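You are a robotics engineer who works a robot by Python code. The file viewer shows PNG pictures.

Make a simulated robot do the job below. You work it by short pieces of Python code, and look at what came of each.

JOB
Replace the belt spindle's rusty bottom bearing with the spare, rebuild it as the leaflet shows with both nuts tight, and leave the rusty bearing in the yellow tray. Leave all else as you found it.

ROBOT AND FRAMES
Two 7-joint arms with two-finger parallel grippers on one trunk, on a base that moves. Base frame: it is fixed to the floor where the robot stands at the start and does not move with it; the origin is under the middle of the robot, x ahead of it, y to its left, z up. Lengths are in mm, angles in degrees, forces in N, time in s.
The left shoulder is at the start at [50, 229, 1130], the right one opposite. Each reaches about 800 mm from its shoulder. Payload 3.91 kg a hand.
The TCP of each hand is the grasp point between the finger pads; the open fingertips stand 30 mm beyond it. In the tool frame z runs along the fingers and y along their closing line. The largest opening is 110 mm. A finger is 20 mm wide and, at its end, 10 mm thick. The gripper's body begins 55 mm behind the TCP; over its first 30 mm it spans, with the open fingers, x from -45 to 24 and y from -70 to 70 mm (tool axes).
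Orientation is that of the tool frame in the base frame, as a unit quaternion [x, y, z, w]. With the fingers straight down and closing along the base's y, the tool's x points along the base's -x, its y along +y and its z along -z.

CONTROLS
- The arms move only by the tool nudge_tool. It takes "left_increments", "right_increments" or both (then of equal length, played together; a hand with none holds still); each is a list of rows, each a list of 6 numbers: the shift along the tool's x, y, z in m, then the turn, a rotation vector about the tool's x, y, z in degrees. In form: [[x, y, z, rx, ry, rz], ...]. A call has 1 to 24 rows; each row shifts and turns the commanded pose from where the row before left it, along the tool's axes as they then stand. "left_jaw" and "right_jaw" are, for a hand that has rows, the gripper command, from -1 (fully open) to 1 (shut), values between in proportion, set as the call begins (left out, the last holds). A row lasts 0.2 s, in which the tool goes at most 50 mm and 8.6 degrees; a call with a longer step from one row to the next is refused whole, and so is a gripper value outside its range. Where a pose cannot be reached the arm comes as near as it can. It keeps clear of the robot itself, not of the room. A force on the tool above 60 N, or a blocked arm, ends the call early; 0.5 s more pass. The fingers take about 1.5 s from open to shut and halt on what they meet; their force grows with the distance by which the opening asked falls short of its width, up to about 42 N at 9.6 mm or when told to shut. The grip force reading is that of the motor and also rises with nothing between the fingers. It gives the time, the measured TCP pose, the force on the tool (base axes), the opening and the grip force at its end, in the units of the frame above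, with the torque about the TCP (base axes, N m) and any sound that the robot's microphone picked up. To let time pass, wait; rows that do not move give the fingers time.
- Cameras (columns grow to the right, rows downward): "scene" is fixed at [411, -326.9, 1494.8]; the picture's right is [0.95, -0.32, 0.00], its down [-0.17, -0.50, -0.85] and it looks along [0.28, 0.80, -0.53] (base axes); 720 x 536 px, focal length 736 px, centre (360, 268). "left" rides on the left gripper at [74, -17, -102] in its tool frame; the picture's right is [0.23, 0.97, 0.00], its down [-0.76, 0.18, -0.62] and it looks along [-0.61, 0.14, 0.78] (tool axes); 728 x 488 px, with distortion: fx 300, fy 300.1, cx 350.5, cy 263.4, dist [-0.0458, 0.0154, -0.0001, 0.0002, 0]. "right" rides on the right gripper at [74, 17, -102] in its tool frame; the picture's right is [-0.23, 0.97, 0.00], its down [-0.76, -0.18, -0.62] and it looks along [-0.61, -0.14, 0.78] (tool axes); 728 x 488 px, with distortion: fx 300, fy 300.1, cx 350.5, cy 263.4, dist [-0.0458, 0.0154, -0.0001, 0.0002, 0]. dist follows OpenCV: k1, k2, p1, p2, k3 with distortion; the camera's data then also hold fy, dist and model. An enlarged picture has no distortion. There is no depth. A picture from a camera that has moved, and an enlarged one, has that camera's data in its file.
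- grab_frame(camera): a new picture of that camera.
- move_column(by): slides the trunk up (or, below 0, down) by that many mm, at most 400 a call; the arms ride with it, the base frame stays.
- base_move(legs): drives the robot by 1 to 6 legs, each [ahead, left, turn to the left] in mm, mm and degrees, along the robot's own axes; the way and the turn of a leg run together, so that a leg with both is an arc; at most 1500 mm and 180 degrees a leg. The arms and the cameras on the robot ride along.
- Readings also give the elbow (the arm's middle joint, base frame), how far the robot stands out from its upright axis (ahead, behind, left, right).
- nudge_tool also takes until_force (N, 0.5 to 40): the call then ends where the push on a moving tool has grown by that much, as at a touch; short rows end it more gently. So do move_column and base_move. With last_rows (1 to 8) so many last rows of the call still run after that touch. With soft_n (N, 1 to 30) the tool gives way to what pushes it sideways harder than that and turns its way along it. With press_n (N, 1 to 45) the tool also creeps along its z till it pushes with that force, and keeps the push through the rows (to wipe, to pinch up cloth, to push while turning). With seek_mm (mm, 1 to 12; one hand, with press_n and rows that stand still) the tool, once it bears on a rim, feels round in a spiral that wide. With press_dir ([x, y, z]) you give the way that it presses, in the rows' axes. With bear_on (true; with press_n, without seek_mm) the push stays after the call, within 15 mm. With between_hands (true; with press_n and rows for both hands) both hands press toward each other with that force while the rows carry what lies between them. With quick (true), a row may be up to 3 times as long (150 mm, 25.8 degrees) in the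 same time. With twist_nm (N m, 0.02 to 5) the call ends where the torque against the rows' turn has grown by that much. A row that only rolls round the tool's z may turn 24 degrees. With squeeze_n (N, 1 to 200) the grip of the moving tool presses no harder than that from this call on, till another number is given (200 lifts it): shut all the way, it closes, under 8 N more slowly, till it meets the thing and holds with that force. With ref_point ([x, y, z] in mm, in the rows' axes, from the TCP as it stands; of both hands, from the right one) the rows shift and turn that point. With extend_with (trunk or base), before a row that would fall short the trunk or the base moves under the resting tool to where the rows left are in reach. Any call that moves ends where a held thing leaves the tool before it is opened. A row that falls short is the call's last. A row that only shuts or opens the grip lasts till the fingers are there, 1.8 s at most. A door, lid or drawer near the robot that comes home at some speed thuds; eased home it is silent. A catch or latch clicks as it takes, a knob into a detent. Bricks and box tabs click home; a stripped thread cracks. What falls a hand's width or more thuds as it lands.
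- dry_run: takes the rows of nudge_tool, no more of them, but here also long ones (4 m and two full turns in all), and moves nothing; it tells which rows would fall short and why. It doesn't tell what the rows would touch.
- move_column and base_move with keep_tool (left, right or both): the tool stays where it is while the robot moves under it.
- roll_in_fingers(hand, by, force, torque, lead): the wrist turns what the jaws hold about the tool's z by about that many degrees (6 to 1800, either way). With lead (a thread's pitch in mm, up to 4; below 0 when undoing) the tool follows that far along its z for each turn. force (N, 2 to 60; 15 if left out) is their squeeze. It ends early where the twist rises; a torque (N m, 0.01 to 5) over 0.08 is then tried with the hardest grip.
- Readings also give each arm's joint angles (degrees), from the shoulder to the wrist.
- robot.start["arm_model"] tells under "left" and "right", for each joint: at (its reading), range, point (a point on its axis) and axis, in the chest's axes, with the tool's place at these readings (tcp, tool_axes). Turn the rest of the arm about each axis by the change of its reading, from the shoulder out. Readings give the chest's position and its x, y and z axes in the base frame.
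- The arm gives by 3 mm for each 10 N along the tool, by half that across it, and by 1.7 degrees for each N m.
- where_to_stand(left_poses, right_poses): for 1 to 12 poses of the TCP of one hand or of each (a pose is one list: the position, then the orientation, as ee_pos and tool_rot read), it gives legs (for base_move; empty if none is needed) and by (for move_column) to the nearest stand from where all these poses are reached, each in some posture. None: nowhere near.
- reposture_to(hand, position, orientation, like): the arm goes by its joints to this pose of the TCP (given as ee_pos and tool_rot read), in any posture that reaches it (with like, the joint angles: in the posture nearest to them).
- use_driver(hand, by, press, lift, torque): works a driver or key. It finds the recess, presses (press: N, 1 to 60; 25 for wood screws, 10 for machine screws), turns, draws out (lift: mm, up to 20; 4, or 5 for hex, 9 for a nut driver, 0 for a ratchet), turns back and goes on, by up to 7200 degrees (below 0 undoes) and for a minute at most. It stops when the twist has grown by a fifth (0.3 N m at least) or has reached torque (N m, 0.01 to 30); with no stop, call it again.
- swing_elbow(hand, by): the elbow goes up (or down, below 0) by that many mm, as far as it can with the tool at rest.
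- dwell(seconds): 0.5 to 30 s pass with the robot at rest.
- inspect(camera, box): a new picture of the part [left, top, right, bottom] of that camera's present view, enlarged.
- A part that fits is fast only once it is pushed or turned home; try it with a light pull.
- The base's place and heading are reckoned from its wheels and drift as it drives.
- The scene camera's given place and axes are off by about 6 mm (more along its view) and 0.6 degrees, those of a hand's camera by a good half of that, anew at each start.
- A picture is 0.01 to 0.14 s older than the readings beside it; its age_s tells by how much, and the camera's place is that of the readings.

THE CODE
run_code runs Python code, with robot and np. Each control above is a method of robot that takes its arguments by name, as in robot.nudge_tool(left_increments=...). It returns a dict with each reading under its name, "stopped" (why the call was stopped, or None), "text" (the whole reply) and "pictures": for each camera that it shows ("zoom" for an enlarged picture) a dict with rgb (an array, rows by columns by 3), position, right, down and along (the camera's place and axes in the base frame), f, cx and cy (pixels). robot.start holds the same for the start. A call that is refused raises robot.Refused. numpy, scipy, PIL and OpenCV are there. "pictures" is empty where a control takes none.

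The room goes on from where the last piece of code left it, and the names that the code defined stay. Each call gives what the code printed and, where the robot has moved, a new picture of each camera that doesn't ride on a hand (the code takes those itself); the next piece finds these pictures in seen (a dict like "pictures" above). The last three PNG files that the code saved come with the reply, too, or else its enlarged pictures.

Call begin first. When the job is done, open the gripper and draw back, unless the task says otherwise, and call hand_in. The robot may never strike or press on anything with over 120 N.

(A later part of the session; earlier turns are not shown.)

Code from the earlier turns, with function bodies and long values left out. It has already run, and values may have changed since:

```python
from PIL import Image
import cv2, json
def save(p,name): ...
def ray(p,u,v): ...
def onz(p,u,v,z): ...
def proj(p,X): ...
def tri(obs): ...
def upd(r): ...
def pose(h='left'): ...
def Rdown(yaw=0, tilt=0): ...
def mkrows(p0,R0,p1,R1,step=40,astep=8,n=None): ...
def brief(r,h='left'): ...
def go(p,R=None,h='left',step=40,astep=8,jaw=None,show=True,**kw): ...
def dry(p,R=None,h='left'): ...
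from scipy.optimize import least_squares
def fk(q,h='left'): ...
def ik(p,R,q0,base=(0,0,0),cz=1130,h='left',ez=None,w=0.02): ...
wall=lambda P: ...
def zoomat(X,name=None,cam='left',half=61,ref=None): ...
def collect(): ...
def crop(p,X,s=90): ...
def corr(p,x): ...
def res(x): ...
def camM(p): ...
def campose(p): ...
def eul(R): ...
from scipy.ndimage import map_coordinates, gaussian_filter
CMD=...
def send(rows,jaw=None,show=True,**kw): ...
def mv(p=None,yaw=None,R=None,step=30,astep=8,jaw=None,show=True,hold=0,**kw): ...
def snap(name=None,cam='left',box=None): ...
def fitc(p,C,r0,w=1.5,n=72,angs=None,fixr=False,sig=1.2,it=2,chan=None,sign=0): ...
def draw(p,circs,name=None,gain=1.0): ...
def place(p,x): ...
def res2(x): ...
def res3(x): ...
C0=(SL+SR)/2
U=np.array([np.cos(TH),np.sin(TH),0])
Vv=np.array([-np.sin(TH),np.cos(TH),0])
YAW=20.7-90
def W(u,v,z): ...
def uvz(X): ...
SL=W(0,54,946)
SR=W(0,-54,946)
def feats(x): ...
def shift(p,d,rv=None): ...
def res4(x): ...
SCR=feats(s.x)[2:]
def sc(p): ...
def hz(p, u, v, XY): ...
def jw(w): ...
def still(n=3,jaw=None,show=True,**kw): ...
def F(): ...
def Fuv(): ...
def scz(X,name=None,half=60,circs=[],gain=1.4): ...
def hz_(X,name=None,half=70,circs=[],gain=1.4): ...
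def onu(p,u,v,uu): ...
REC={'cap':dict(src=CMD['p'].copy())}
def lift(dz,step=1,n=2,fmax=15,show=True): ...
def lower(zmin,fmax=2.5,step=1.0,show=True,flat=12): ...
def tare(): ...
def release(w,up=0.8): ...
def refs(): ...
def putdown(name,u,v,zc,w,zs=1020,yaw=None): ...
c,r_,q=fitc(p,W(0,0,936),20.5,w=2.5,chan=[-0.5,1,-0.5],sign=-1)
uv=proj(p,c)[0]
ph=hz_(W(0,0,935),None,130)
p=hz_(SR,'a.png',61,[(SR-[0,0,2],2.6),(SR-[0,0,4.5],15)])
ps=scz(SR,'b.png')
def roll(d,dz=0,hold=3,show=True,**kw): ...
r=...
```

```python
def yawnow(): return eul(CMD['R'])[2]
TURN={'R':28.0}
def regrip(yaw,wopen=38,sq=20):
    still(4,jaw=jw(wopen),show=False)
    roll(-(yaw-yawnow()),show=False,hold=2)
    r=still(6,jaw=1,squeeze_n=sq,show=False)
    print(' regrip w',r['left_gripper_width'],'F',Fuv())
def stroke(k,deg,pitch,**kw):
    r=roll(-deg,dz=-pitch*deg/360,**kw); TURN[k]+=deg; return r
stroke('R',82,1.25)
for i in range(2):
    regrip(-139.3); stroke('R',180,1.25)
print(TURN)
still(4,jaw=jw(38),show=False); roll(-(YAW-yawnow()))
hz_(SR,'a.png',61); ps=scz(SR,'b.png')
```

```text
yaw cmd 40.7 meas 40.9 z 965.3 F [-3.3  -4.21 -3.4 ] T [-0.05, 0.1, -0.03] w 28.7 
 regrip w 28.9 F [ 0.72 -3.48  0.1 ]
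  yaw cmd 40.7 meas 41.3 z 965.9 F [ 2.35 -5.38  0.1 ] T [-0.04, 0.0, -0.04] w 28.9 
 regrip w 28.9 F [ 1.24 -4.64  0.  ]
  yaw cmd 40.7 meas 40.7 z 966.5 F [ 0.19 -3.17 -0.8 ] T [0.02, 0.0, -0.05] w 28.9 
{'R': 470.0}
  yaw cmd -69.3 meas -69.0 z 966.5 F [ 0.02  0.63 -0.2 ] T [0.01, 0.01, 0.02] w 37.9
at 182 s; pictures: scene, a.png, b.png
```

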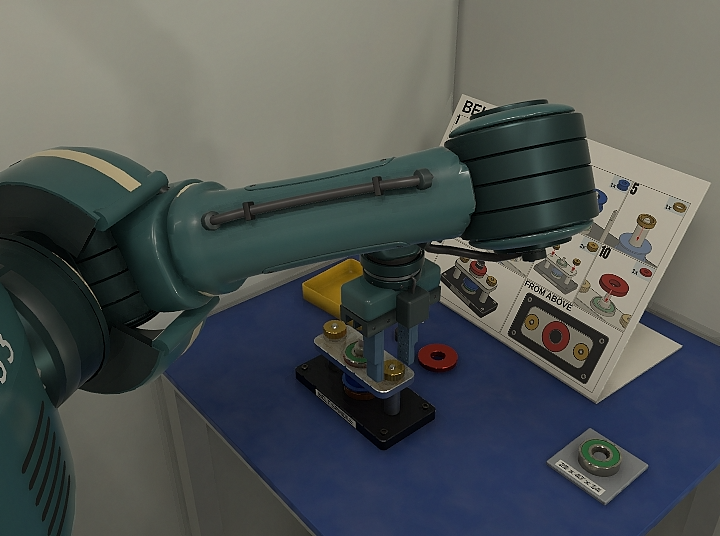

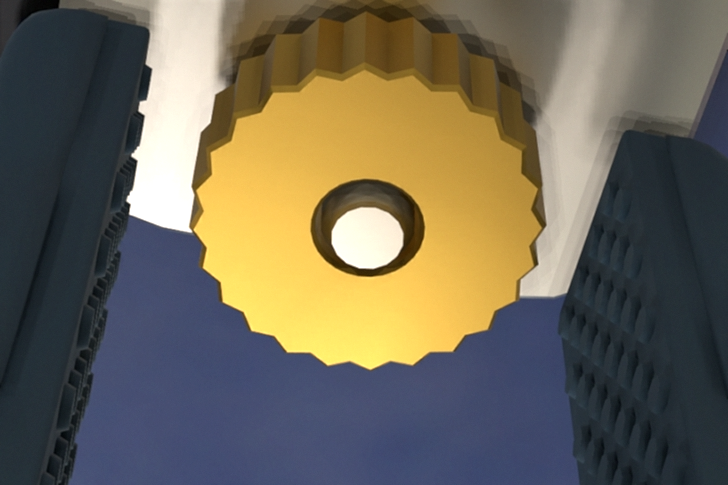

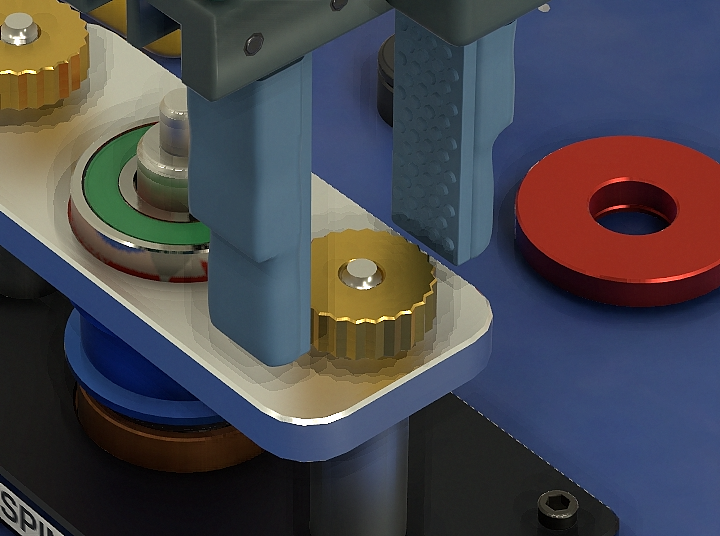

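```python
def pulltest():
    z0=CMD['p'][2]; f0=F()[2]
    for k in range(4):
        mv(CMD['p']+[0,0,1.2],hold=3,show=False)
        if F()[2]<-3.0:
            mv(np.r_[CMD['p'][:2],z0],hold=1,show=False); return False,k
    return True,k
def undo(k,n,pitch):
    for i in range(n):
        regrip(-139.3); stroke(k,180,pitch)
        off,kk=pulltest(); print('   ',TURN[k],'off' if off else 'held',kk)
        if off: return True
    return False
mv(CMD['p']-0.6*Vv+[0,0,0.2],show=False)
off=undo('R',6,1.4)
if not off: still(4,jaw=jw(38),show=False); roll(-(YAW-yawnow()))
hz_(SR,'a.png',61); ps=scz(SR,'b.png')
```

```text
regrip w 29.0 F [ 0.76 -1.68 -0.4 ]
  yaw cmd 40.7 meas 40.9 z 967.4 F [-0.14 -4.33  0.5 ] T [0.01, 0.05, -0.01] w 29.0 
    650.0 held 1
 regrip w 28.8 F [ 0.14 -3.58  0.1 ]
  yaw cmd 40.7 meas 41.2 z 968.1 F [ 1.   -4.44 -2.1 ] T [0.01, 0.02, -0.04] w 28.8 
    830.0 held 0
 regrip w 28.9 F [ 1.21 -1.31  0.1 ]
  yaw cmd 40.7 meas 41.0 z 968.8 F [ 2.55 -1.18  2.2 ] T [0.02, -0.04, -0.03] w 28.9 
    1010.0 held 1
 regrip w 28.7 F [ 1.19 -4.19  0.  ]
  yaw cmd 40.7 meas 40.9 z 969.5 F [-0.5  -3.02 -0.5 ] T [-0.04, 0.03, -0.02] w 28.7 
    1190.0 held 1
 regrip w 29.1 F [ 1.82 -1.97 -0.3 ]
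  yaw cmd 40.7 meas 41.3 z 970.2 F [-0.43 -2.83  0.6 ] T [-0.08, 0.03, 0.0] w 29.1 
    1370.0 held 1
 regrip w 28.8 F [ 1.46 -2.37 -0.6 ]
  yaw cmd 40.7 meas 41.0 z 970.9 F [-0.75 -2.28 -0.7 ] T [-0.05, 0.0, -0.03] w 28.8 
    1550.0 off 3
at 244 s; pictures: scene, a.png, b.png
```

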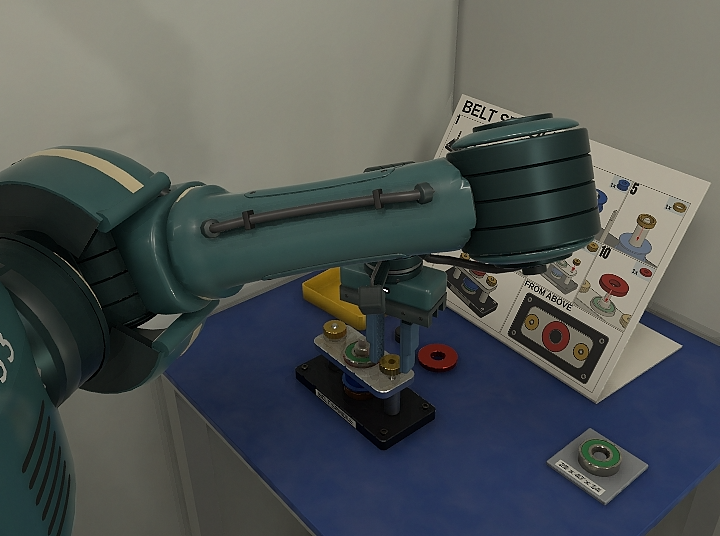

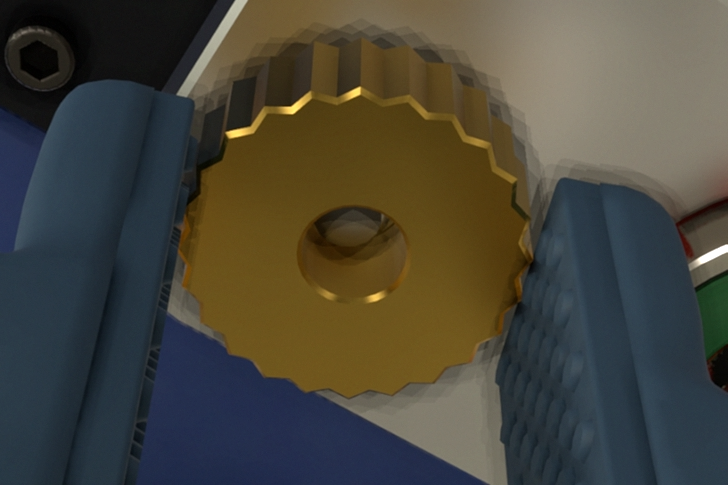

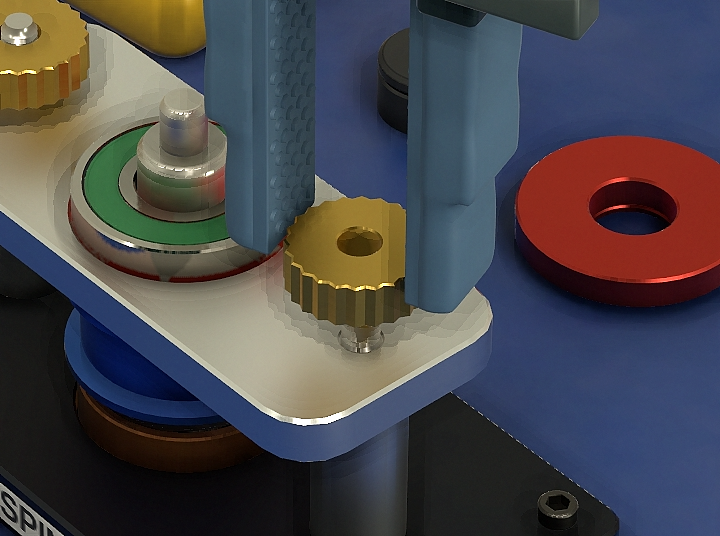

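```python
REC['nutR']=dict(off_z=970.9,src=CMD['p'].copy())
if lift(14,step=1.5,n=3):
    scz(SR,'a.png',gain=1.6)
    mv(CMD['p']+[0,0,20],show=False); mv(None,YAW,show=False)
    if putdown('nutR',125,-75,898,46):
        hz_(W(125,-75,872),'b.png',61,[(W(125,-75,875.5),15)])
        mv(W(125,-75,1010),show=False); mv(W(0,53.7,1010),show=False); mv(W(0,53.7,975),step=8,hold=2,show=False); mv(W(0,53.7,965),step=3,hold=3)
        p=hz_(SL,'c.png',61,[(SL,2.6),(SL-[0,0,2.5],15)])
```

```text
z 980.2 F [ 0.96 -0.58 -1.5 ] T [-0.02, -0.05, 0.01] w 28.8 
  z 984.7 F [-0.18 -0.47  0.6 ] T [-0.01, 0.01, 0.01] w 28.8 
  z 989.2 F [ 0.34 -0.23 -0.7 ] T [0.0, -0.02, 0.0] w 28.8 
  z 989.7 F [ 0.14 -1.33 -1.4 ] T [0.03, -0.02, 0.02] w 28.8 
tare [ 0.29 -0.64 -1.7 ]
  z 900.0 (meas 904.0) F [-0.08  1.21  0.5 ] T [0.03, -0.03, -0.01] w 28.8 
  z 899.0 (meas 902.7) F [-0.28  0.11  1.6 ] T [0.0, 0.0, -0.01] w 28.8 
  z 898.0 (meas 902.3) F [0.19 0.78 3.1 ] T [-0.02, -0.03, -0.01] w 28.8 
t 265.4 stop None p [783.3, 326.9, 900.5] eul [  0.2  -0.  -69. ] F [0.3, -0.3, 0.9] T [0.0, 0.01, 0.0] w 45.7 g 0.2
    cmd [784.58 327.72 898.8 ] meas-cmd [-1.28 -0.82  1.7 ] 
t 272.3 stop None p [621.6, 403.5, 968.5] eul [  0.2  -0.1 -69. ] F [0.0, 0.6, -0.1] T [-0.01, -0.03, 0.04] w 45.7 g 0.3
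    cmd [622.16 403.92 965.  ] meas-cmd [-0.56 -0.42  3.5 ]
at 272 s; pictures: scene, a.png, b.png, c.png
```

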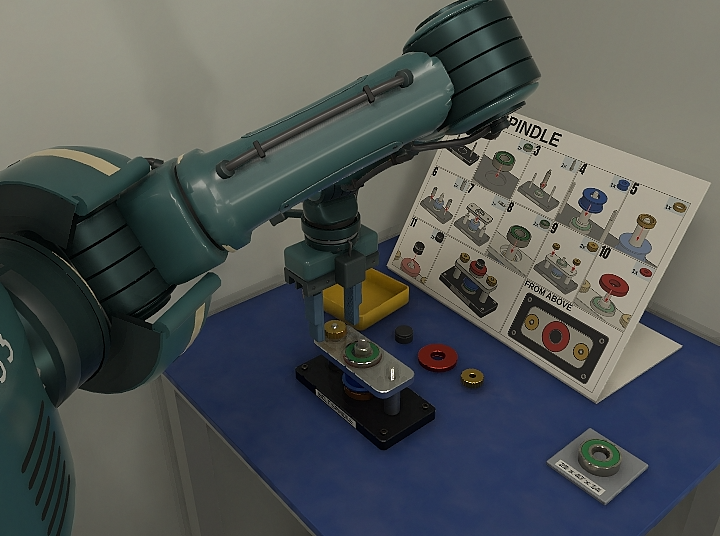

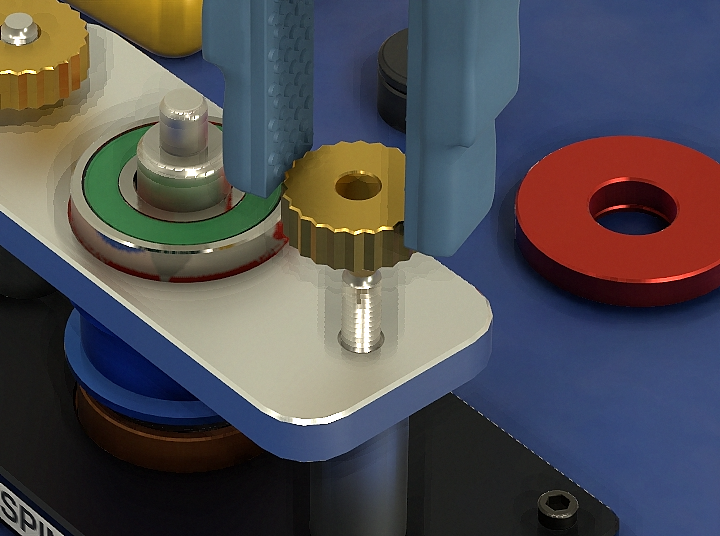

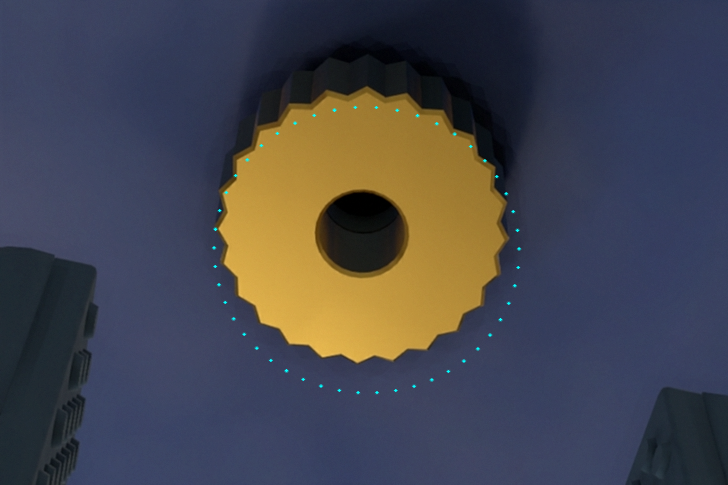

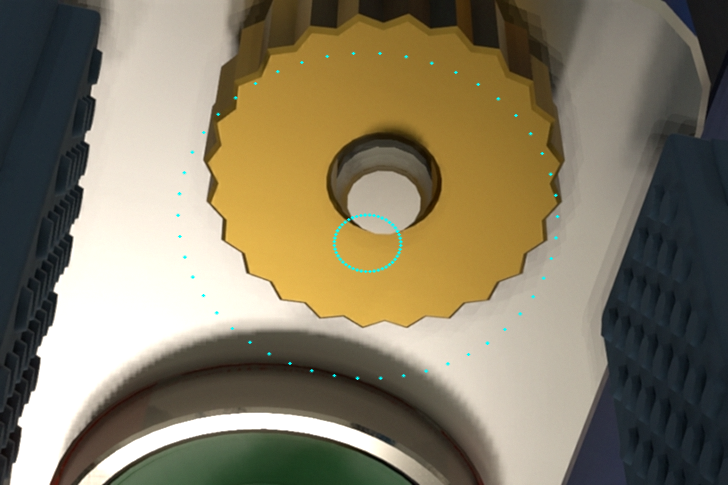

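```python
def rect(p,C,half=10,res=0.1):
    g=np.arange(-half,half+1e-6,res); uu,vv=np.meshgrid(g,g)
    X=np.array(C)+uu.reshape(-1,1)*U+vv.reshape(-1,1)*Vv
    uv=proj(p,X).reshape(len(g),len(g),2).astype(np.float32)
    return cv2.remap(p['rgb'],uv[...,0],uv[...,1],cv2.INTER_LINEAR,borderMode=cv2.BORDER_REPLICATE),g
def hough(p,C,r,half=5,res=0.1,pol=0):
    im,g=rect(p,C,half+r+1,res); f=np.sqrt(im.astype(np.float32)+4); f=cv2.GaussianBlur(f,(0,0),1.2)
    gx=cv2.Sobel(f,cv2.CV_32F,1,0)/8; gy=cv2.Sobel(f,cv2.CV_32F,0,1)/8
    n=len(g); m=int(round(half/res)); c=n//2; acc=np.zeros((2*m+1,2*m+1))
    for a in np.linspace(0,2*np.pi,72,endpoint=False):
        gr=gx*np.cos(a)+gy*np.sin(a)
        gr=np.linalg.norm(gr,axis=2) if pol==0 else np.maximum(0,pol*gr.sum(2))
        dx,dy=int(round(r*np.cos(a)/res)),int(round(r*np.sin(a)/res))
        acc+=np.sqrt(gr[c-m+dy:c+m+1+dy,c-m+dx:c+m+1+dx])
    acc=cv2.GaussianBlur(acc,(0,0),1); j,i=np.unravel_index(np.argmax(acc),acc.shape)
    return np.array(C)+(i-m)*res*U+(j-m)*res*Vv, acc.max()/72
def tile(p,C,r,half=8):
    im,g=rect(p,C,half,0.08); im=np.clip(im*(200/max(60,np.percentile(im,98))),0,255).astype(np.uint8)
    for a in np.linspace(0,2*np.pi,24,endpoint=False): cv2.circle(im,(int(round(len(g)//2+r/0.08*np.cos(a))),int(round(len(g)//2+r/0.08*np.sin(a)))),1,(0,255,255),-1)
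    return im
mv(W(0,20,1000),hold=2)
ref=snap('a.png'); T_=[]
for X,rs in [(SL,(2.4,2.6,2.8)),(SR,(2.4,2.6,2.8))]+[(X,(3.2,3.5,3.8,4.1)) for X in SCR]:
    z=zoomat(X,ref=ref); out=[hough(z,X,r) for r in rs]
    print(uvz(X),[(uvz(c)[:2]-uvz(X)[:2],round(s,2)) for c,s in out]); k=np.argmax([s for c,s in out]); T_.append(tile(z,out[k][0],rs[k]))
Image.fromarray(np.hstack(T_)).save('b.png')
```

```text
t 273.3 stop None p [632.3, 373.3, 1003.0] eul [  0.2  -0.  -69. ] F [0.4, -1.0, 0.0] T [-0.08, 0.05, -0.02] w 45.7 g 0.0
    cmd [ 634.07  372.4  1000.  ] meas-cmd [-1.77  0.9   3.  ] 
[  0.  54. 946.] [(array([1.6, 3.1]), np.float64(0.5)), (array([3. , 0.6]), np.float64(0.51)), (array([1.8, 1. ]), np.float64(0.6))]
[ -0. -54. 946.] [(array([1.3, 3.5]), np.float64(0.74)), (array([1.6, 4. ]), np.float64(0.9)), (array([1.8, 3.8]), np.float64(1.47))]
[-33.41  77.93 881.62] [(array([3.3, 0.5]), np.float64(0.76)), (array([ 2.4, -0.4]), np.float64(0.7)), (array([2.6, 0.2]), np.float64(0.82)), (array([ 2.5, -0.1]), np.float64(0.8))]
[-33.41 -77.93 881.62] [(array([2.5, 4.2]), np.float64(0.73)), (array([2.1, 4.1]), np.float64(0.71)), (array([1.7, 4.3]), np.float64(0.67)), (array([1.4, 4.3]), np.float64(0.64))]
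[ 33.41  77.93 881.62] [(array([0.4, 0.3]), np.float64(0.86)), (array([ 0.1, -0.3]), np.float64(0.73)), (array([ 1.6, -0.2]), np.float64(0.79)), (array([ 1.3, -0.1]), np.float64(0.92))]
[ 33.41 -77.93 881.62] [(array([4.7, 1.2]), np.float64(0.28)), (array([5. , 0.7]), np.float64(0.31)), (array([4.7, 0.5]), np.float64(0.31)), (array([4.4, 0.3]), np.float64(0.3))]
at 273 s; pictures: scene, a.png, b.png
```

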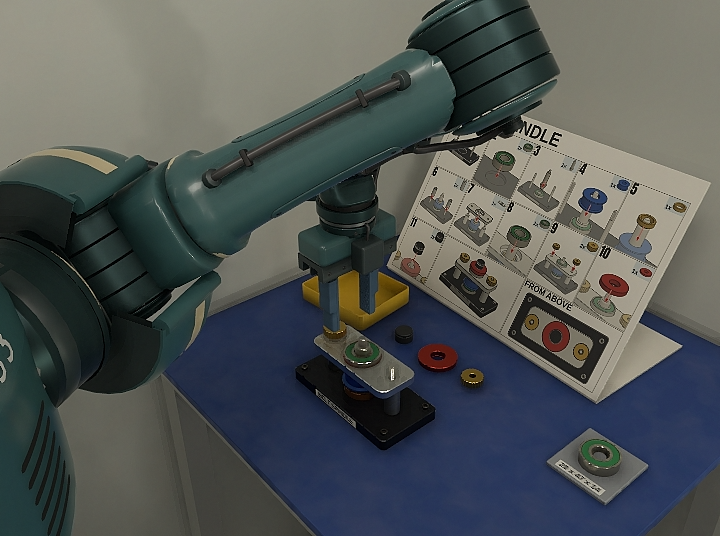

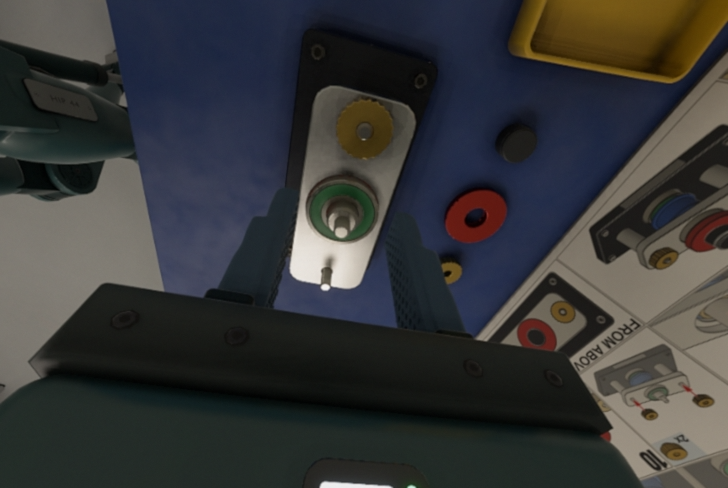

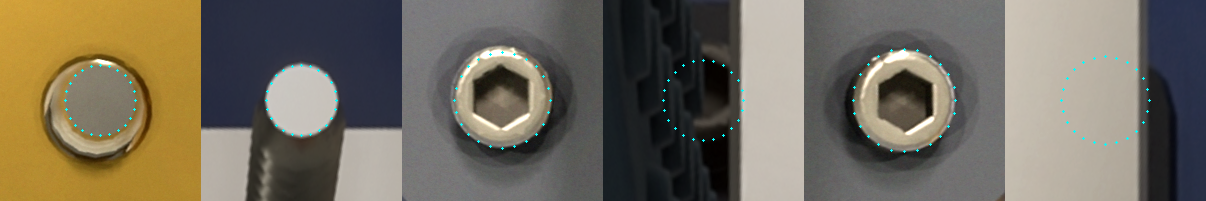

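```python
def locate(apply=True,half=4.5,name=None,use='LRab',verbose=True):
    ref=snap(); H,Wd=ref['rgb'].shape[:2]; ob=[]; T_=[]
    for k,X,r,pol,wt in [('L',SL,2.82,0,1),('R',SR,2.82,0,1),('a',SCR[0],3.95,-1,0.4),('b',SCR[2],3.95,-1,0.4),('c',SCR[1],3.95,-1,0.4),('d',SCR[3],3.95,-1,0.4)]:
        if k not in use: continue
        uv=proj(ref,X)[0]
        if not(10<uv[0]<Wd-10 and 10<uv[1]<H-10): continue
        z=zoomat(X,ref=ref); c,s=hough(z,X,r,half,pol=pol); ob.append((k,X,c,wt,s,np.array(z['position']))); T_.append(tile(z,c,r))
    def f(d):
        e=[]
        for k,X,c,wt,s,o in ob:
            dr=c-o; o2=o+d; e+=list(((o2+dr*(X[2]-o2[2])/dr[2])-X)[:2]*wt/0.15)
        return np.r_[e,d/4]
    s=least_squares(f,np.zeros(3),loss='soft_l1'); d=s.x
    if verbose: print(' locate: hand offset uvz',np.array([d@U,d@Vv,d[2]]),'res',{o[0]:(round(float(np.linalg.norm(s.fun[2*i:2*i+2])*0.15/o[3]),2),round(float(o[4]),2)) for i,o in enumerate(ob)})
    if name: Image.fromarray(np.hstack(T_)).save(name)
    if apply: CMD['p']=CMD['p']+d
    return d
locate(name='a.png')
print(CMD['p'],pose()[0])
mv(W(0,54,985),step=10,hold=2,show=False); mv(W(0,54,968),step=5,hold=3)
locate(name='b.png',use='Lab')
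p=hz_(SL,'c.png',61,[(SL,2.8),(SL-[0,0,2.5],14.4)])
```

```text
locate: hand offset uvz [-2.26  0.13  4.19] res {'L': (0.08, 0.61), 'R': (0.01, 1.51), 'a': (0.17, 1.14), 'b': (0.27, 1.15)}
[ 631.91  371.72 1004.19] [ 632.3  373.3 1003. ]
t 276.2 stop None p [624.3, 405.9, 967.6] eul [  0.2  -0.1 -69. ] F [0.2, -0.2, 0.3] T [0.01, -0.01, -0.05] w 45.7 g 0.1
    cmd [622.06 404.21 968.  ] meas-cmd [ 2.24  1.69 -0.4 ] 
 locate: hand offset uvz [ 1.46 -0.63  1.93] res {'L': (0.04, 1.16), 'a': (0.06, 1.03), 'b': (0.28, 1.09)}
at 276 s; pictures: scene, a.png, b.png, c.png
```

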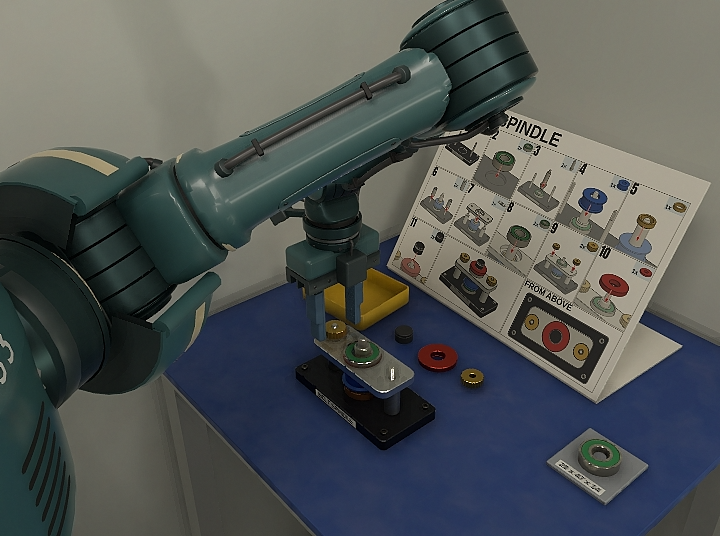

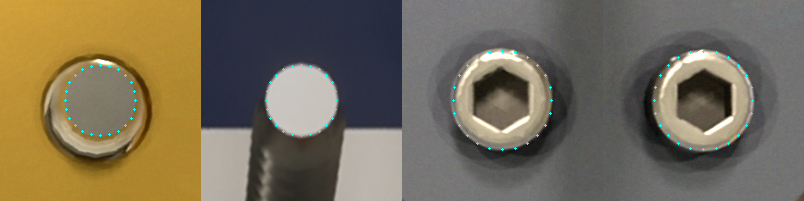

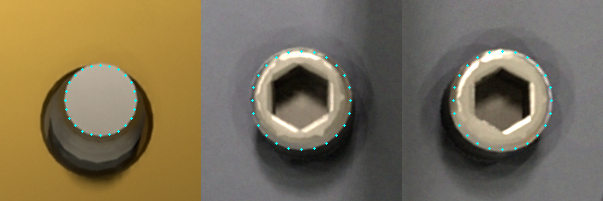

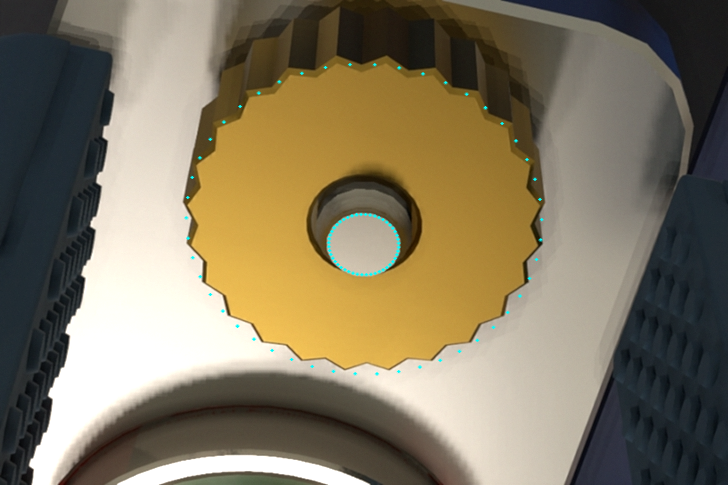

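```python
mv(W(0,54,967),hold=3)
d=locate(use='Lab',apply=False)
ps=scz(SL,'a.png')
still(8,jaw=1,squeeze_n=200); still(4)
TURN['L']=0
for i in range(4): stroke('L',2,1.4)
stroke('L',102,1.4)
off=undo('L',4,1.4)
scz(SL,'b.png')
```

```text
t 277.1 stop None p [621.6, 405.9, 964.4] eul [  0.2  -0.  -69. ] F [-0.6, 0.6, 0.5] T [0.01, 0.01, -0.04] w 45.7 g 0.0
    cmd [622.06 404.21 967.  ] meas-cmd [-0.46  1.69 -2.6 ] 
 locate: hand offset uvz [-0.23  0.71 -0.02] res {'L': (0.04, 1.11), 'a': (0.03, 1.07), 'b': (0.41, 1.08)}
t 279.3 stop None p [621.9, 406.0, 964.5] eul [  0.2  -0.  -69. ] F [1.2, 0.4, -0.5] T [0.0, -0.05, 0.03] w 28.5 g 41.6
    cmd [622.06 404.21 967.  ] meas-cmd [-0.16  1.79 -2.5 ] 
t 280.2 stop None p [621.9, 406.0, 964.5] eul [  0.2  -0.  -69. ] F [0.8, -0.4, -0.5] T [0.0, 0.0, -0.01] w 28.5 g 41.9
    cmd [622.06 404.21 967.  ] meas-cmd [-0.16  1.79 -2.5 ] 
  yaw cmd -67.3 meas -67.2 z 967.0 F [ 0.12 -0.26 -1.  ] T [-0.02, 0.0, -0.06] w 28.5 
  yaw cmd -65.3 meas -65.1 z 967.0 F [-1.03  0.39  0.3 ] T [-0.02, 0.03, -0.01] w 28.5 
  yaw cmd -63.3 meas -63.2 z 967.0 F [-1.89  0.93 -0.6 ] T [0.06, -0.03, -0.03] w 28.5 
  yaw cmd -61.3 meas -61.2 z 967.0 F [-2.71  1.03  0.4 ] T [0.01, -0.02, -0.07] w 28.5 
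  yaw cmd 40.7 meas 41.2 z 967.4 F [-1.08  2.23  0.9 ] T [-0.06, 0.03, -0.01] w 28.5 
 regrip w 28.9 F [ 0.21  0.56 -0.3 ]
  yaw cmd 40.7 meas 41.1 z 968.1 F [-0.06 -0.73 -0.3 ] T [0.02, -0.03, -0.05] w 28.9 
    290 held 1
 regrip w 29.0 F [0.2  0.25 0.4 ]
  yaw cmd 40.7 meas 41.3 z 968.8 F [-2.36  1.96 -0.4 ] T [-0.01, 0.01, 0.0] w 29.0 
    470 held 0
 regrip w 29.4 F [-1.09  0.52  0.4 ]
  yaw cmd 40.7 meas 41.0 z 969.5 F [-2.   -1.06 -2.7 ] T [-0.02, -0.04, 0.0] w 28.7 
    650 held 0
 regrip w 29.0 F [-0.58  0.43  0.4 ]
  yaw cmd 40.7 meas 41.0 z 970.2 F [ 0.93  0.18 -1.4 ] T [0.02, 0.0, 0.0] w 29.0 
    830 held 1
at 327 s; pictures: scene, a.png, b.png
```

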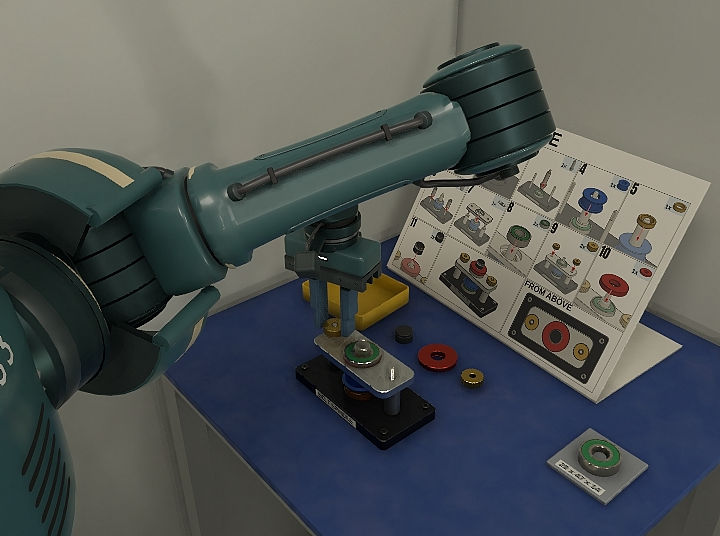

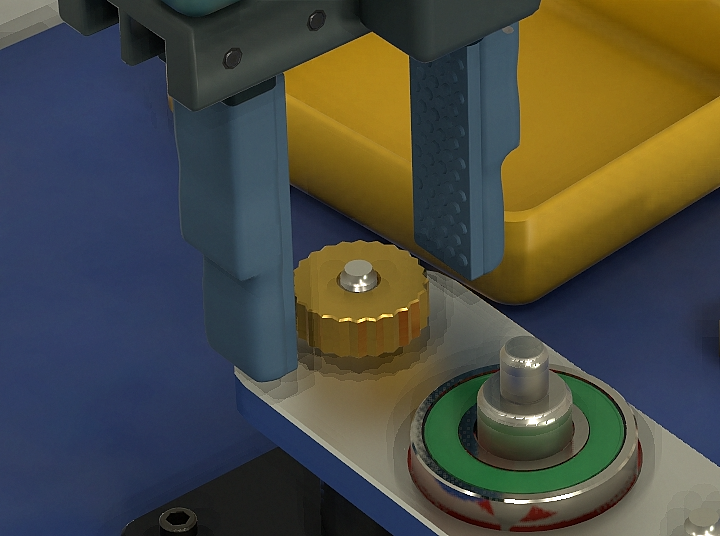

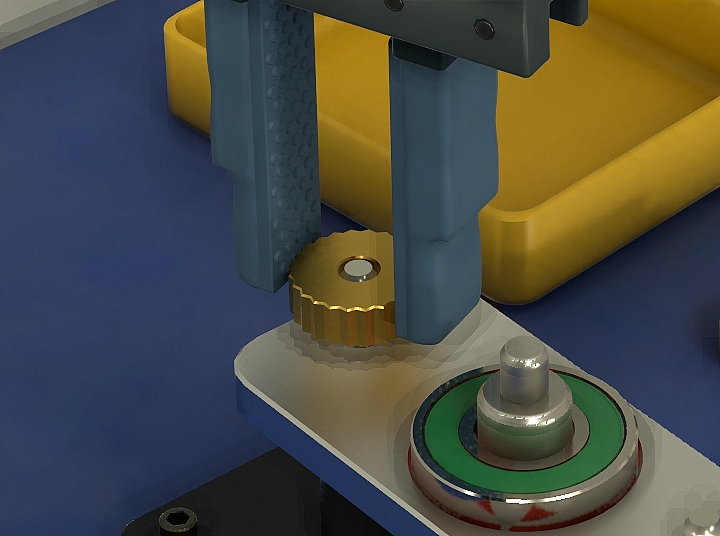

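```python
off=undo('L',6,1.2)
REC['nutL']=dict(src=CMD['p'].copy())
if off and lift(14,step=1.5,n=3):
    scz(SL,'a.png',gain=1.6)
    mv(CMD['p']+[0,0,20],show=False); mv(None,YAW,show=False)
    if putdown('nutL',125,-130,900,46):
        hz_(W(125,-130,872),'b.png',61,[(W(125,-130,875.5),14.4)])
        mv(W(125,-130,1010),show=False); mv(W(0,0,1010),jaw=jw(66),show=False); mv(W(0,0,995),step=8,hold=2)
        locate(name='c.png')
```

```text
regrip w 28.8 F [-0.71  0.38  0.1 ]
  yaw cmd 40.7 meas 41.0 z 970.8 F [-1.91  2.01 -0.6 ] T [0.0, 0.0, -0.01] w 28.8 
    1010 held 0
 regrip w 28.7 F [ 0.48 -0.72 -0.1 ]
  yaw cmd 40.7 meas 41.4 z 971.4 F [-3.49  0.68 -0.1 ] T [-0.05, 0.03, -0.04] w 28.7 
    1190 held 1
 regrip w 29.0 F [0.07 0.19 0.5 ]
  yaw cmd 40.7 meas 41.2 z 972.0 F [-0.37  1.   -0.1 ] T [-0.02, 0.02, 0.0] w 29.0 
    1370 held 1
 regrip w 28.9 F [-0.09  0.04  0.  ]
  yaw cmd 40.7 meas 40.9 z 972.6 F [-0.74  0.6   0.1 ] T [-0.01, -0.02, 0.03] w 28.9 
    1550 off 3
  z 981.9 F [ 0.47 -0.18 -0.3 ] T [0.0, -0.02, 0.03] w 28.9 
  z 986.4 F [-0.6   0.12 -0.5 ] T [0.02, 0.01, 0.03] w 28.9 
  z 990.9 F [-0.4  -0.49 -1.4 ] T [0.03, 0.03, 0.03] w 28.9 
  z 991.4 F [ 0.23  0.34 -0.6 ] T [0.02, -0.03, -0.01] w 28.9 
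tare [-0.36 -0.4   0.  ]
  z 902.0 (meas 902.4) F [ 0.53 -0.31 -0.4 ] T [-0.01, 0.0, 0.02] w 28.9 
  z 901.0 (meas 901.5) F [-0.05  0.44  0.1 ] T [0.03, -0.02, 0.0] w 28.9 
  z 900.0 (meas 901.2) F [ 0.09 -0.04 -1.3 ] T [-0.03, 0.0, -0.01] w 28.9 
  z 899.0 (meas 899.8) F [-0.08  0.35  1.9 ] T [0.02, 0.01, 0.0] w 28.9 
  z 898.0 (meas 899.8) F [0.76 0.03 2.6 ] T [-0.03, 0.03, -0.03] w 28.9 
t 393.3 stop None p [804.6, 277.9, 898.8] eul [  0.2  -0.3 -69.2] F [-0.6, -1.0, 0.6] T [0.01, 0.01, -0.01] w 46.1 g 0.1
    cmd [804.02 276.27 898.8 ] meas-cmd [0.58 1.63 0.  ] 
t 398.3 stop None p [640.1, 355.2, 994.5] eul [  0.3  -0.2 -69.2] F [0.2, 0.5, -0.1] T [-0.01, 0.02, 0.0] w 65.6 g 0.1
    cmd [641.14 353.69 995.  ] meas-cmd [-1.04  1.51 -0.5 ] 
 locate: hand offset uvz [-0.17 -1.25 -2.89] res {'L': (2.72, 0.45), 'R': (0.12, 1.35), 'b': (3.39, 1.12)}
at 398 s; pictures: scene, a.png, b.png, c.png
```

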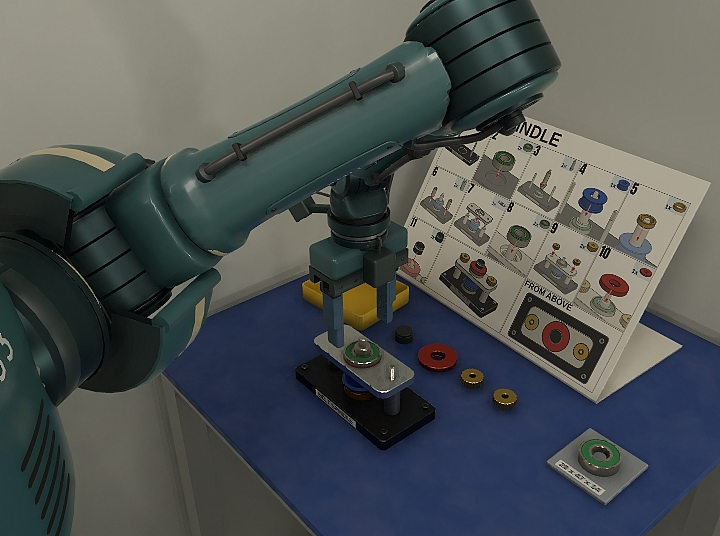

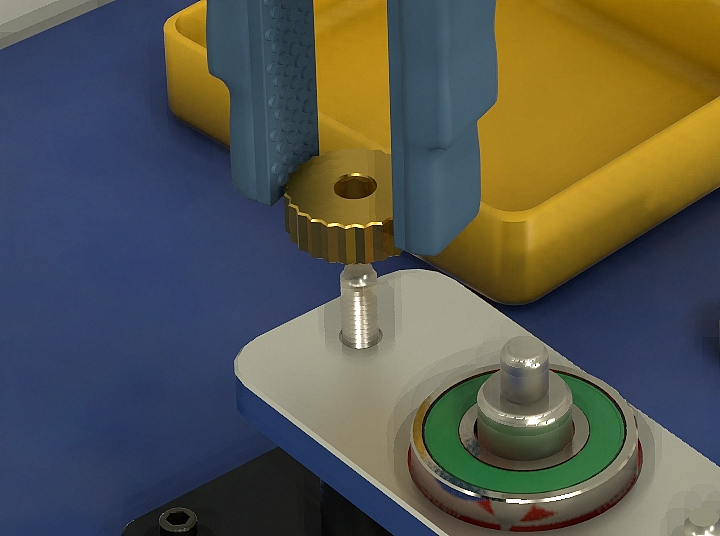

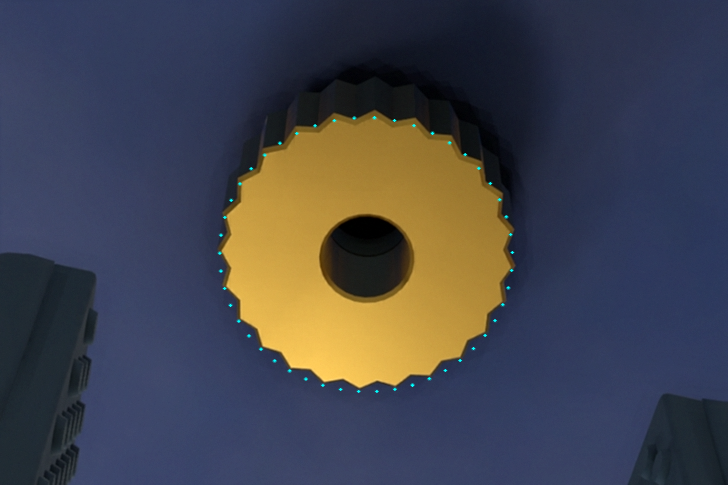

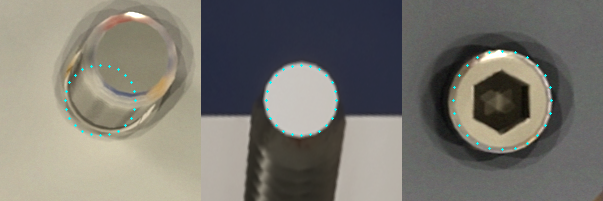

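```python
def hacc(p,C,r,half=7,res=0.1,pol=0):
    im,g=rect(p,C,half+r+1,res); f=np.sqrt(im.astype(np.float32)+4); f=cv2.GaussianBlur(f,(0,0),1.2)
    gx=cv2.Sobel(f,cv2.CV_32F,1,0)/8; gy=cv2.Sobel(f,cv2.CV_32F,0,1)/8
    n=len(g); m=int(round(half/res)); c=n//2; acc=np.zeros((2*m+1,2*m+1))
    for a in np.linspace(0,2*np.pi,72,endpoint=False):
        gr=gx*np.cos(a)+gy*np.sin(a); gt=np.linalg.norm(-gx*np.sin(a)+gy*np.cos(a),axis=2)
        gr=np.linalg.norm(gr,axis=2) if pol==0 else np.maximum(0,pol*gr.sum(2))/1.7
        gr=np.maximum(0,gr-1.5*gt)
        dx,dy=int(round(r*np.cos(a)/res)),int(round(r*np.sin(a)/res))
        acc+=np.minimum(gr[c-m+dy:c+m+1+dy,c-m+dx:c+m+1+dx],0.6)**0.4
    return acc/72
def locate(apply=True,name=None,use='LRab',rng=4.0,extra=[]):
    ref=snap(); H,Wd=ref['rgb'].shape[:2]; ob=[]
    g=np.arange(-rng,rng+1e-6,0.1); du,dv,dz=np.meshgrid(g,g,g,indexing='ij'); tot=-0.002*(du**2+dv**2+dz**2)
    for k,X,r,pol,wt,sg in [('L',SL,2.85,0,1,1.5),('R',SR,2.85,0,1,1.5),('a',SCR[0],3.95,-1,0.7,3),('b',SCR[2],3.95,-1,0.7,3),('c',SCR[1],3.95,-1,0.7,3),('d',SCR[3],3.95,-1,0.7,3),('T',W(0,0,956),3.4,0,1,2)]:
        if k not in use: continue
        uv=proj(ref,X)[0]
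        if not(8<uv[0]<Wd-8 and 8<uv[1]<H-8): continue
        z=zoomat(X,ref=ref); acc=cv2.GaussianBlur(hacc(z,X,r,9,pol=pol),(0,0),sg); acc=(acc-np.median(acc))/(acc.max()-np.median(acc))
        o=uvz(z['position']); x=uvz(X); t=(x[2]-o[2])/(x[2]-o[2]-dz)
        au=o[0]+(x[0]-o[0]-du)*t-x[0]; av=o[1]+(x[1]-o[1]-dv)*t-x[1]
        val=map_coordinates(acc,[av*10+90,au*10+90],order=1); tot=tot+wt*val; ob.append((k,X,r,z,val))
    i=np.unravel_index(np.argmax(tot),tot.shape); d=du[i]*U+dv[i]*Vv+[0,0,dz[i]]
    print(' locate: offset uvz',np.array([du[i],dv[i],dz[i]]),{o[0]:round(float(o[4][i]),2) for o in ob},'hand at',uvz(CMD['p']+d))
    if name: Image.fromarray(np.hstack([tile(shift(z,d),X,r) for k,X,r,z,val in ob])).save(name)
    if apply: CMD['p']=CMD['p']+d
    return d
CMD['p']=W(0,0,995)
locate(name='a.png')
mv(W(0,0,1005),hold=2); locate(name='b.png',apply=False)
hz_(W(0,0,935),'c.png',130)
```

```text
locate: offset uvz [-0.5  1.7  0.4] {'L': 0.97, 'R': 0.98, 'b': 0.83} hand at [ -0.5   1.7 995.4]
t 399.0 stop None p [641.0, 355.1, 1003.5] eul [  0.2  -0.1 -69.2] F [0.1, 0.1, 0.0] T [0.0, -0.01, 0.0] w 65.6 g 0.1
    cmd [ 641.14  353.69 1005.  ] meas-cmd [-0.14  1.41 -1.5 ] 
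 locate: offset uvz [-0.2  0.1 -0.5] {'L': 0.89, 'R': 0.95, 'a': 0.89, 'b': 0.94} hand at [  -0.2    0.1 1004.5]
at 399 s; pictures: scene, a.png, b.png, c.png
```

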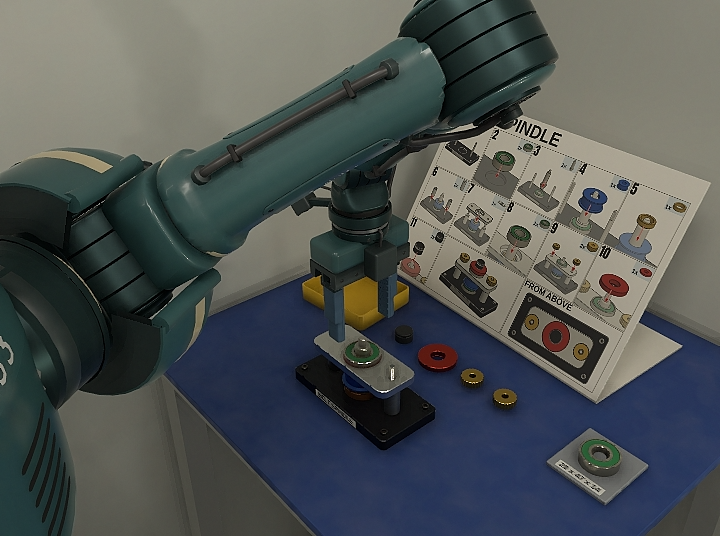

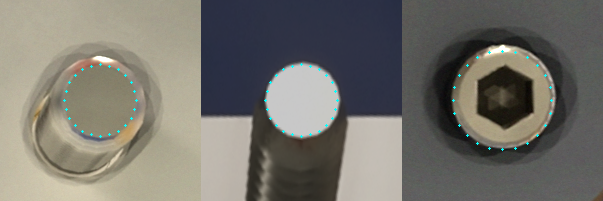

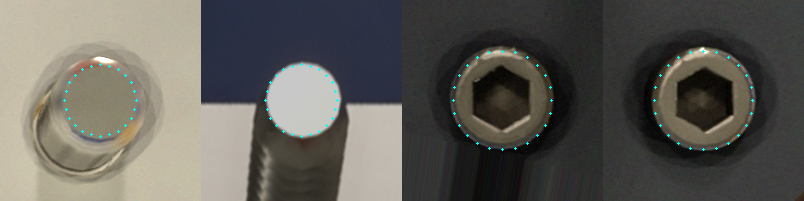

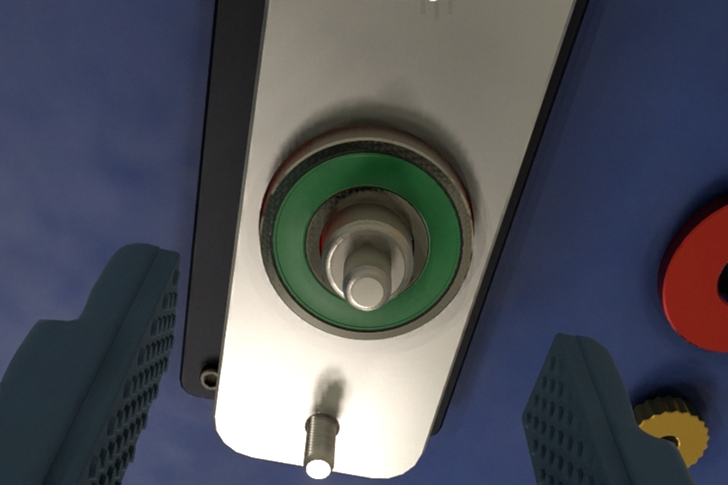

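```python
mv(W(0,0,970),step=10,hold=2,show=False); locate(use='LR'); mv(W(0,0,962),step=3,hold=2,show=False); locate(use='LR'); 
mv(W(0,0,959.3),step=2,hold=3); locate(use='LR',apply=False)
ps=scz(W(0,0,935),'a.png')
still(8,jaw=1,squeeze_n=35); still(3)
REC['tb']=dict(src=CMD['p'].copy(),r0=refs())
if lift(10):
    scz(W(0,0,935),'b.png'); hz_(CMD['p']-[0,0,24],'c.png',100)
```

```text
locate: offset uvz [0.5 0.2 0. ] {'L': 1.0, 'R': 0.99} hand at [  0.5   0.2 970. ]
 locate: offset uvz [ 0.2 -0.2  0.1] {'L': 0.99, 'R': 1.0} hand at [  0.2  -0.2 962.1]
t 402.5 stop None p [641.5, 354.5, 957.9] eul [  0.2  -0.1 -69.2] F [-0.2, 0.5, -0.6] T [0.0, 0.04, 0.0] w 65.6 g 0.0
    cmd [641.14 353.69 959.3 ] meas-cmd [ 0.36  0.81 -1.4 ] 
 locate: offset uvz [0.5 0.  0.6] {'L': 1.0, 'R': 0.99} hand at [  0.5   0.  959.9]
t 404.9 stop None p [641.4, 354.5, 957.9] eul [  0.2  -0.1 -69.2] F [-0.4, -0.5, -0.1] T [-0.02, -0.01, 0.01] w 46.4 g 31.6
    cmd [641.14 353.69 959.3 ] meas-cmd [ 0.26  0.81 -1.4 ] 
t 405.6 stop None p [641.4, 354.5, 957.9] eul [  0.2  -0.1 -69.2] F [-0.1, -0.7, -0.2] T [-0.02, 0.01, -0.02] w 46.4 g 31.4
    cmd [641.14 353.69 959.3 ] meas-cmd [ 0.26  0.81 -1.4 ] 
  z 961.3 F [ 0.56 -0.21 -0.7 ] T [0.02, -0.01, 0.02] w 46.4 
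  z 963.3 F [-0.77  0.51 -0.2 ] T [0.03, -0.01, -0.01] w 46.4 
  z 965.3 F [ 0.95 -0.04 -1.1 ] T [-0.02, -0.01, -0.01] w 46.4 
  z 967.3 F [-0.08  0.35 -1.8 ] T [-0.01, 0.0, -0.02] w 46.4 
  z 969.3 F [-0.22 -0.02 -1.5 ] T [0.0, 0.0, -0.02] w 46.4
at 410 s; pictures: scene, a.png, b.png, c.png
```

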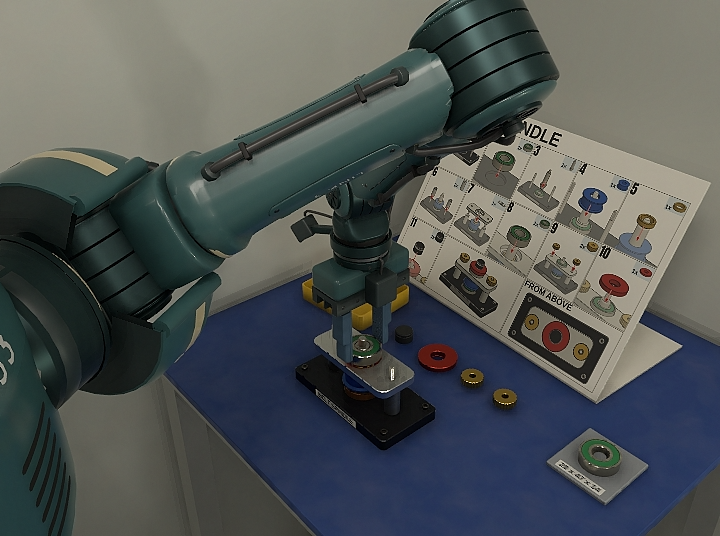

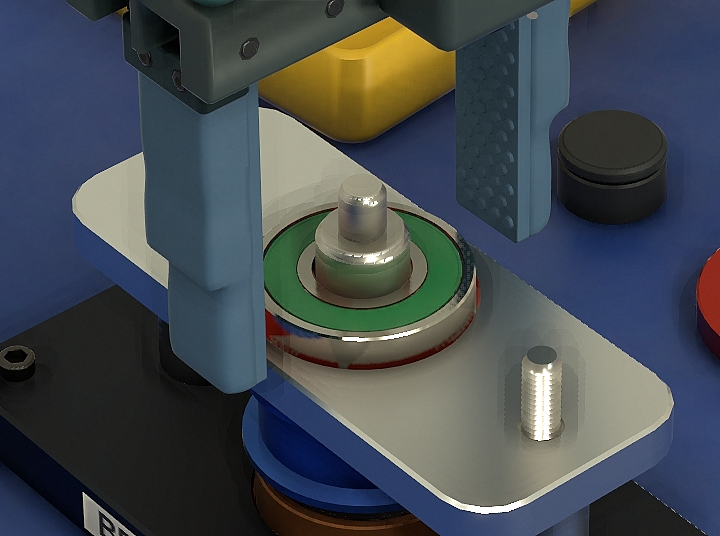

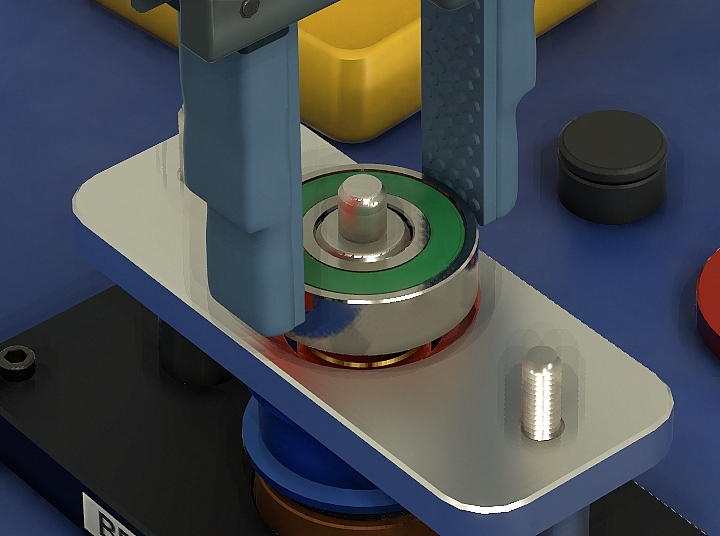

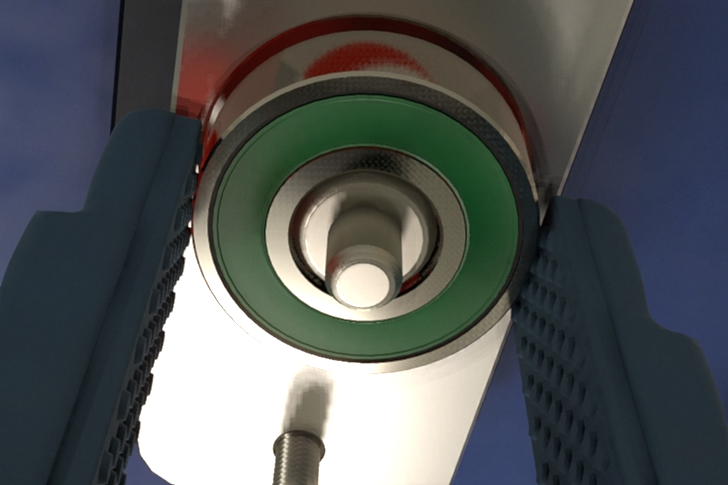

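```python
if lift(30,step=1.5,n=4) and putdown('tb',125,-186,899,64):
    hz_(W(125,-186,872),'a.png',90,[(W(125,-186,874),23.5)])
    mv(W(125,-186,1010),show=False); mv(W(0,0,1010),jaw=jw(76),show=False); mv(W(0,0,1000),step=8,hold=2)
    locate(); hz_(W(0,0,925),'b.png',130); ps=scz(W(0,0,915),'c.png',gain=1.7)
```

```text
z 975.3 F [ 0.34  0.62 -1.2 ] T [0.03, -0.01, 0.02] w 46.4 
  z 981.3 F [ 0.28  0.75 -0.4 ] T [0.01, -0.06, -0.02] w 46.4 
  z 987.3 F [ 0.2  -0.61 -2.2 ] T [-0.01, 0.02, -0.03] w 46.4 
  z 993.3 F [ 0.59  0.42 -1.1 ] T [0.01, -0.02, 0.0] w 46.4 
  z 999.3 F [-0.07  0.67 -1.6 ] T [0.0, 0.0, -0.03] w 46.4 
tare [-0.66 -0.61 -1.5 ]
  z 901.0 (meas 900.3) F [0.84 0.54 1.9 ] T [0.04, 0.03, 0.0] w 46.4 
  z 900.0 (meas 899.3) F [1.59 1.11 1.  ] T [-0.04, -0.03, -0.01] w 46.4 
  z 899.0 (meas 899.4) F [0.42 1.12 2.8 ] T [-0.02, -0.03, 0.0] w 46.4 
t 430.9 stop None p [825.0, 224.1, 898.3] eul [  0.1   0.1 -69.1] F [-0.1, 0.5, 1.0] T [-0.03, 0.0, -0.03] w 64.0 g 0.1
    cmd [823.82 223.88 899.8 ] meas-cmd [ 1.18  0.22 -1.5 ] 
t 436.2 stop None p [640.7, 352.3, 1000.2] eul [  0.1   0.1 -69.1] F [0.5, -0.3, -0.6] T [0.01, 0.03, -0.01] w 76.3 g 0.1
    cmd [ 641.14  353.69 1000.  ] meas-cmd [-0.44 -1.39  0.2 ] 
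 locate: offset uvz [-0.9 -0.5  0.2] {'L': 0.95, 'R': 0.99, 'a': 0.94, 'b': 0.96} hand at [  -0.9   -0.5 1000.2]
at 436 s; pictures: scene, a.png, b.png, c.png
```

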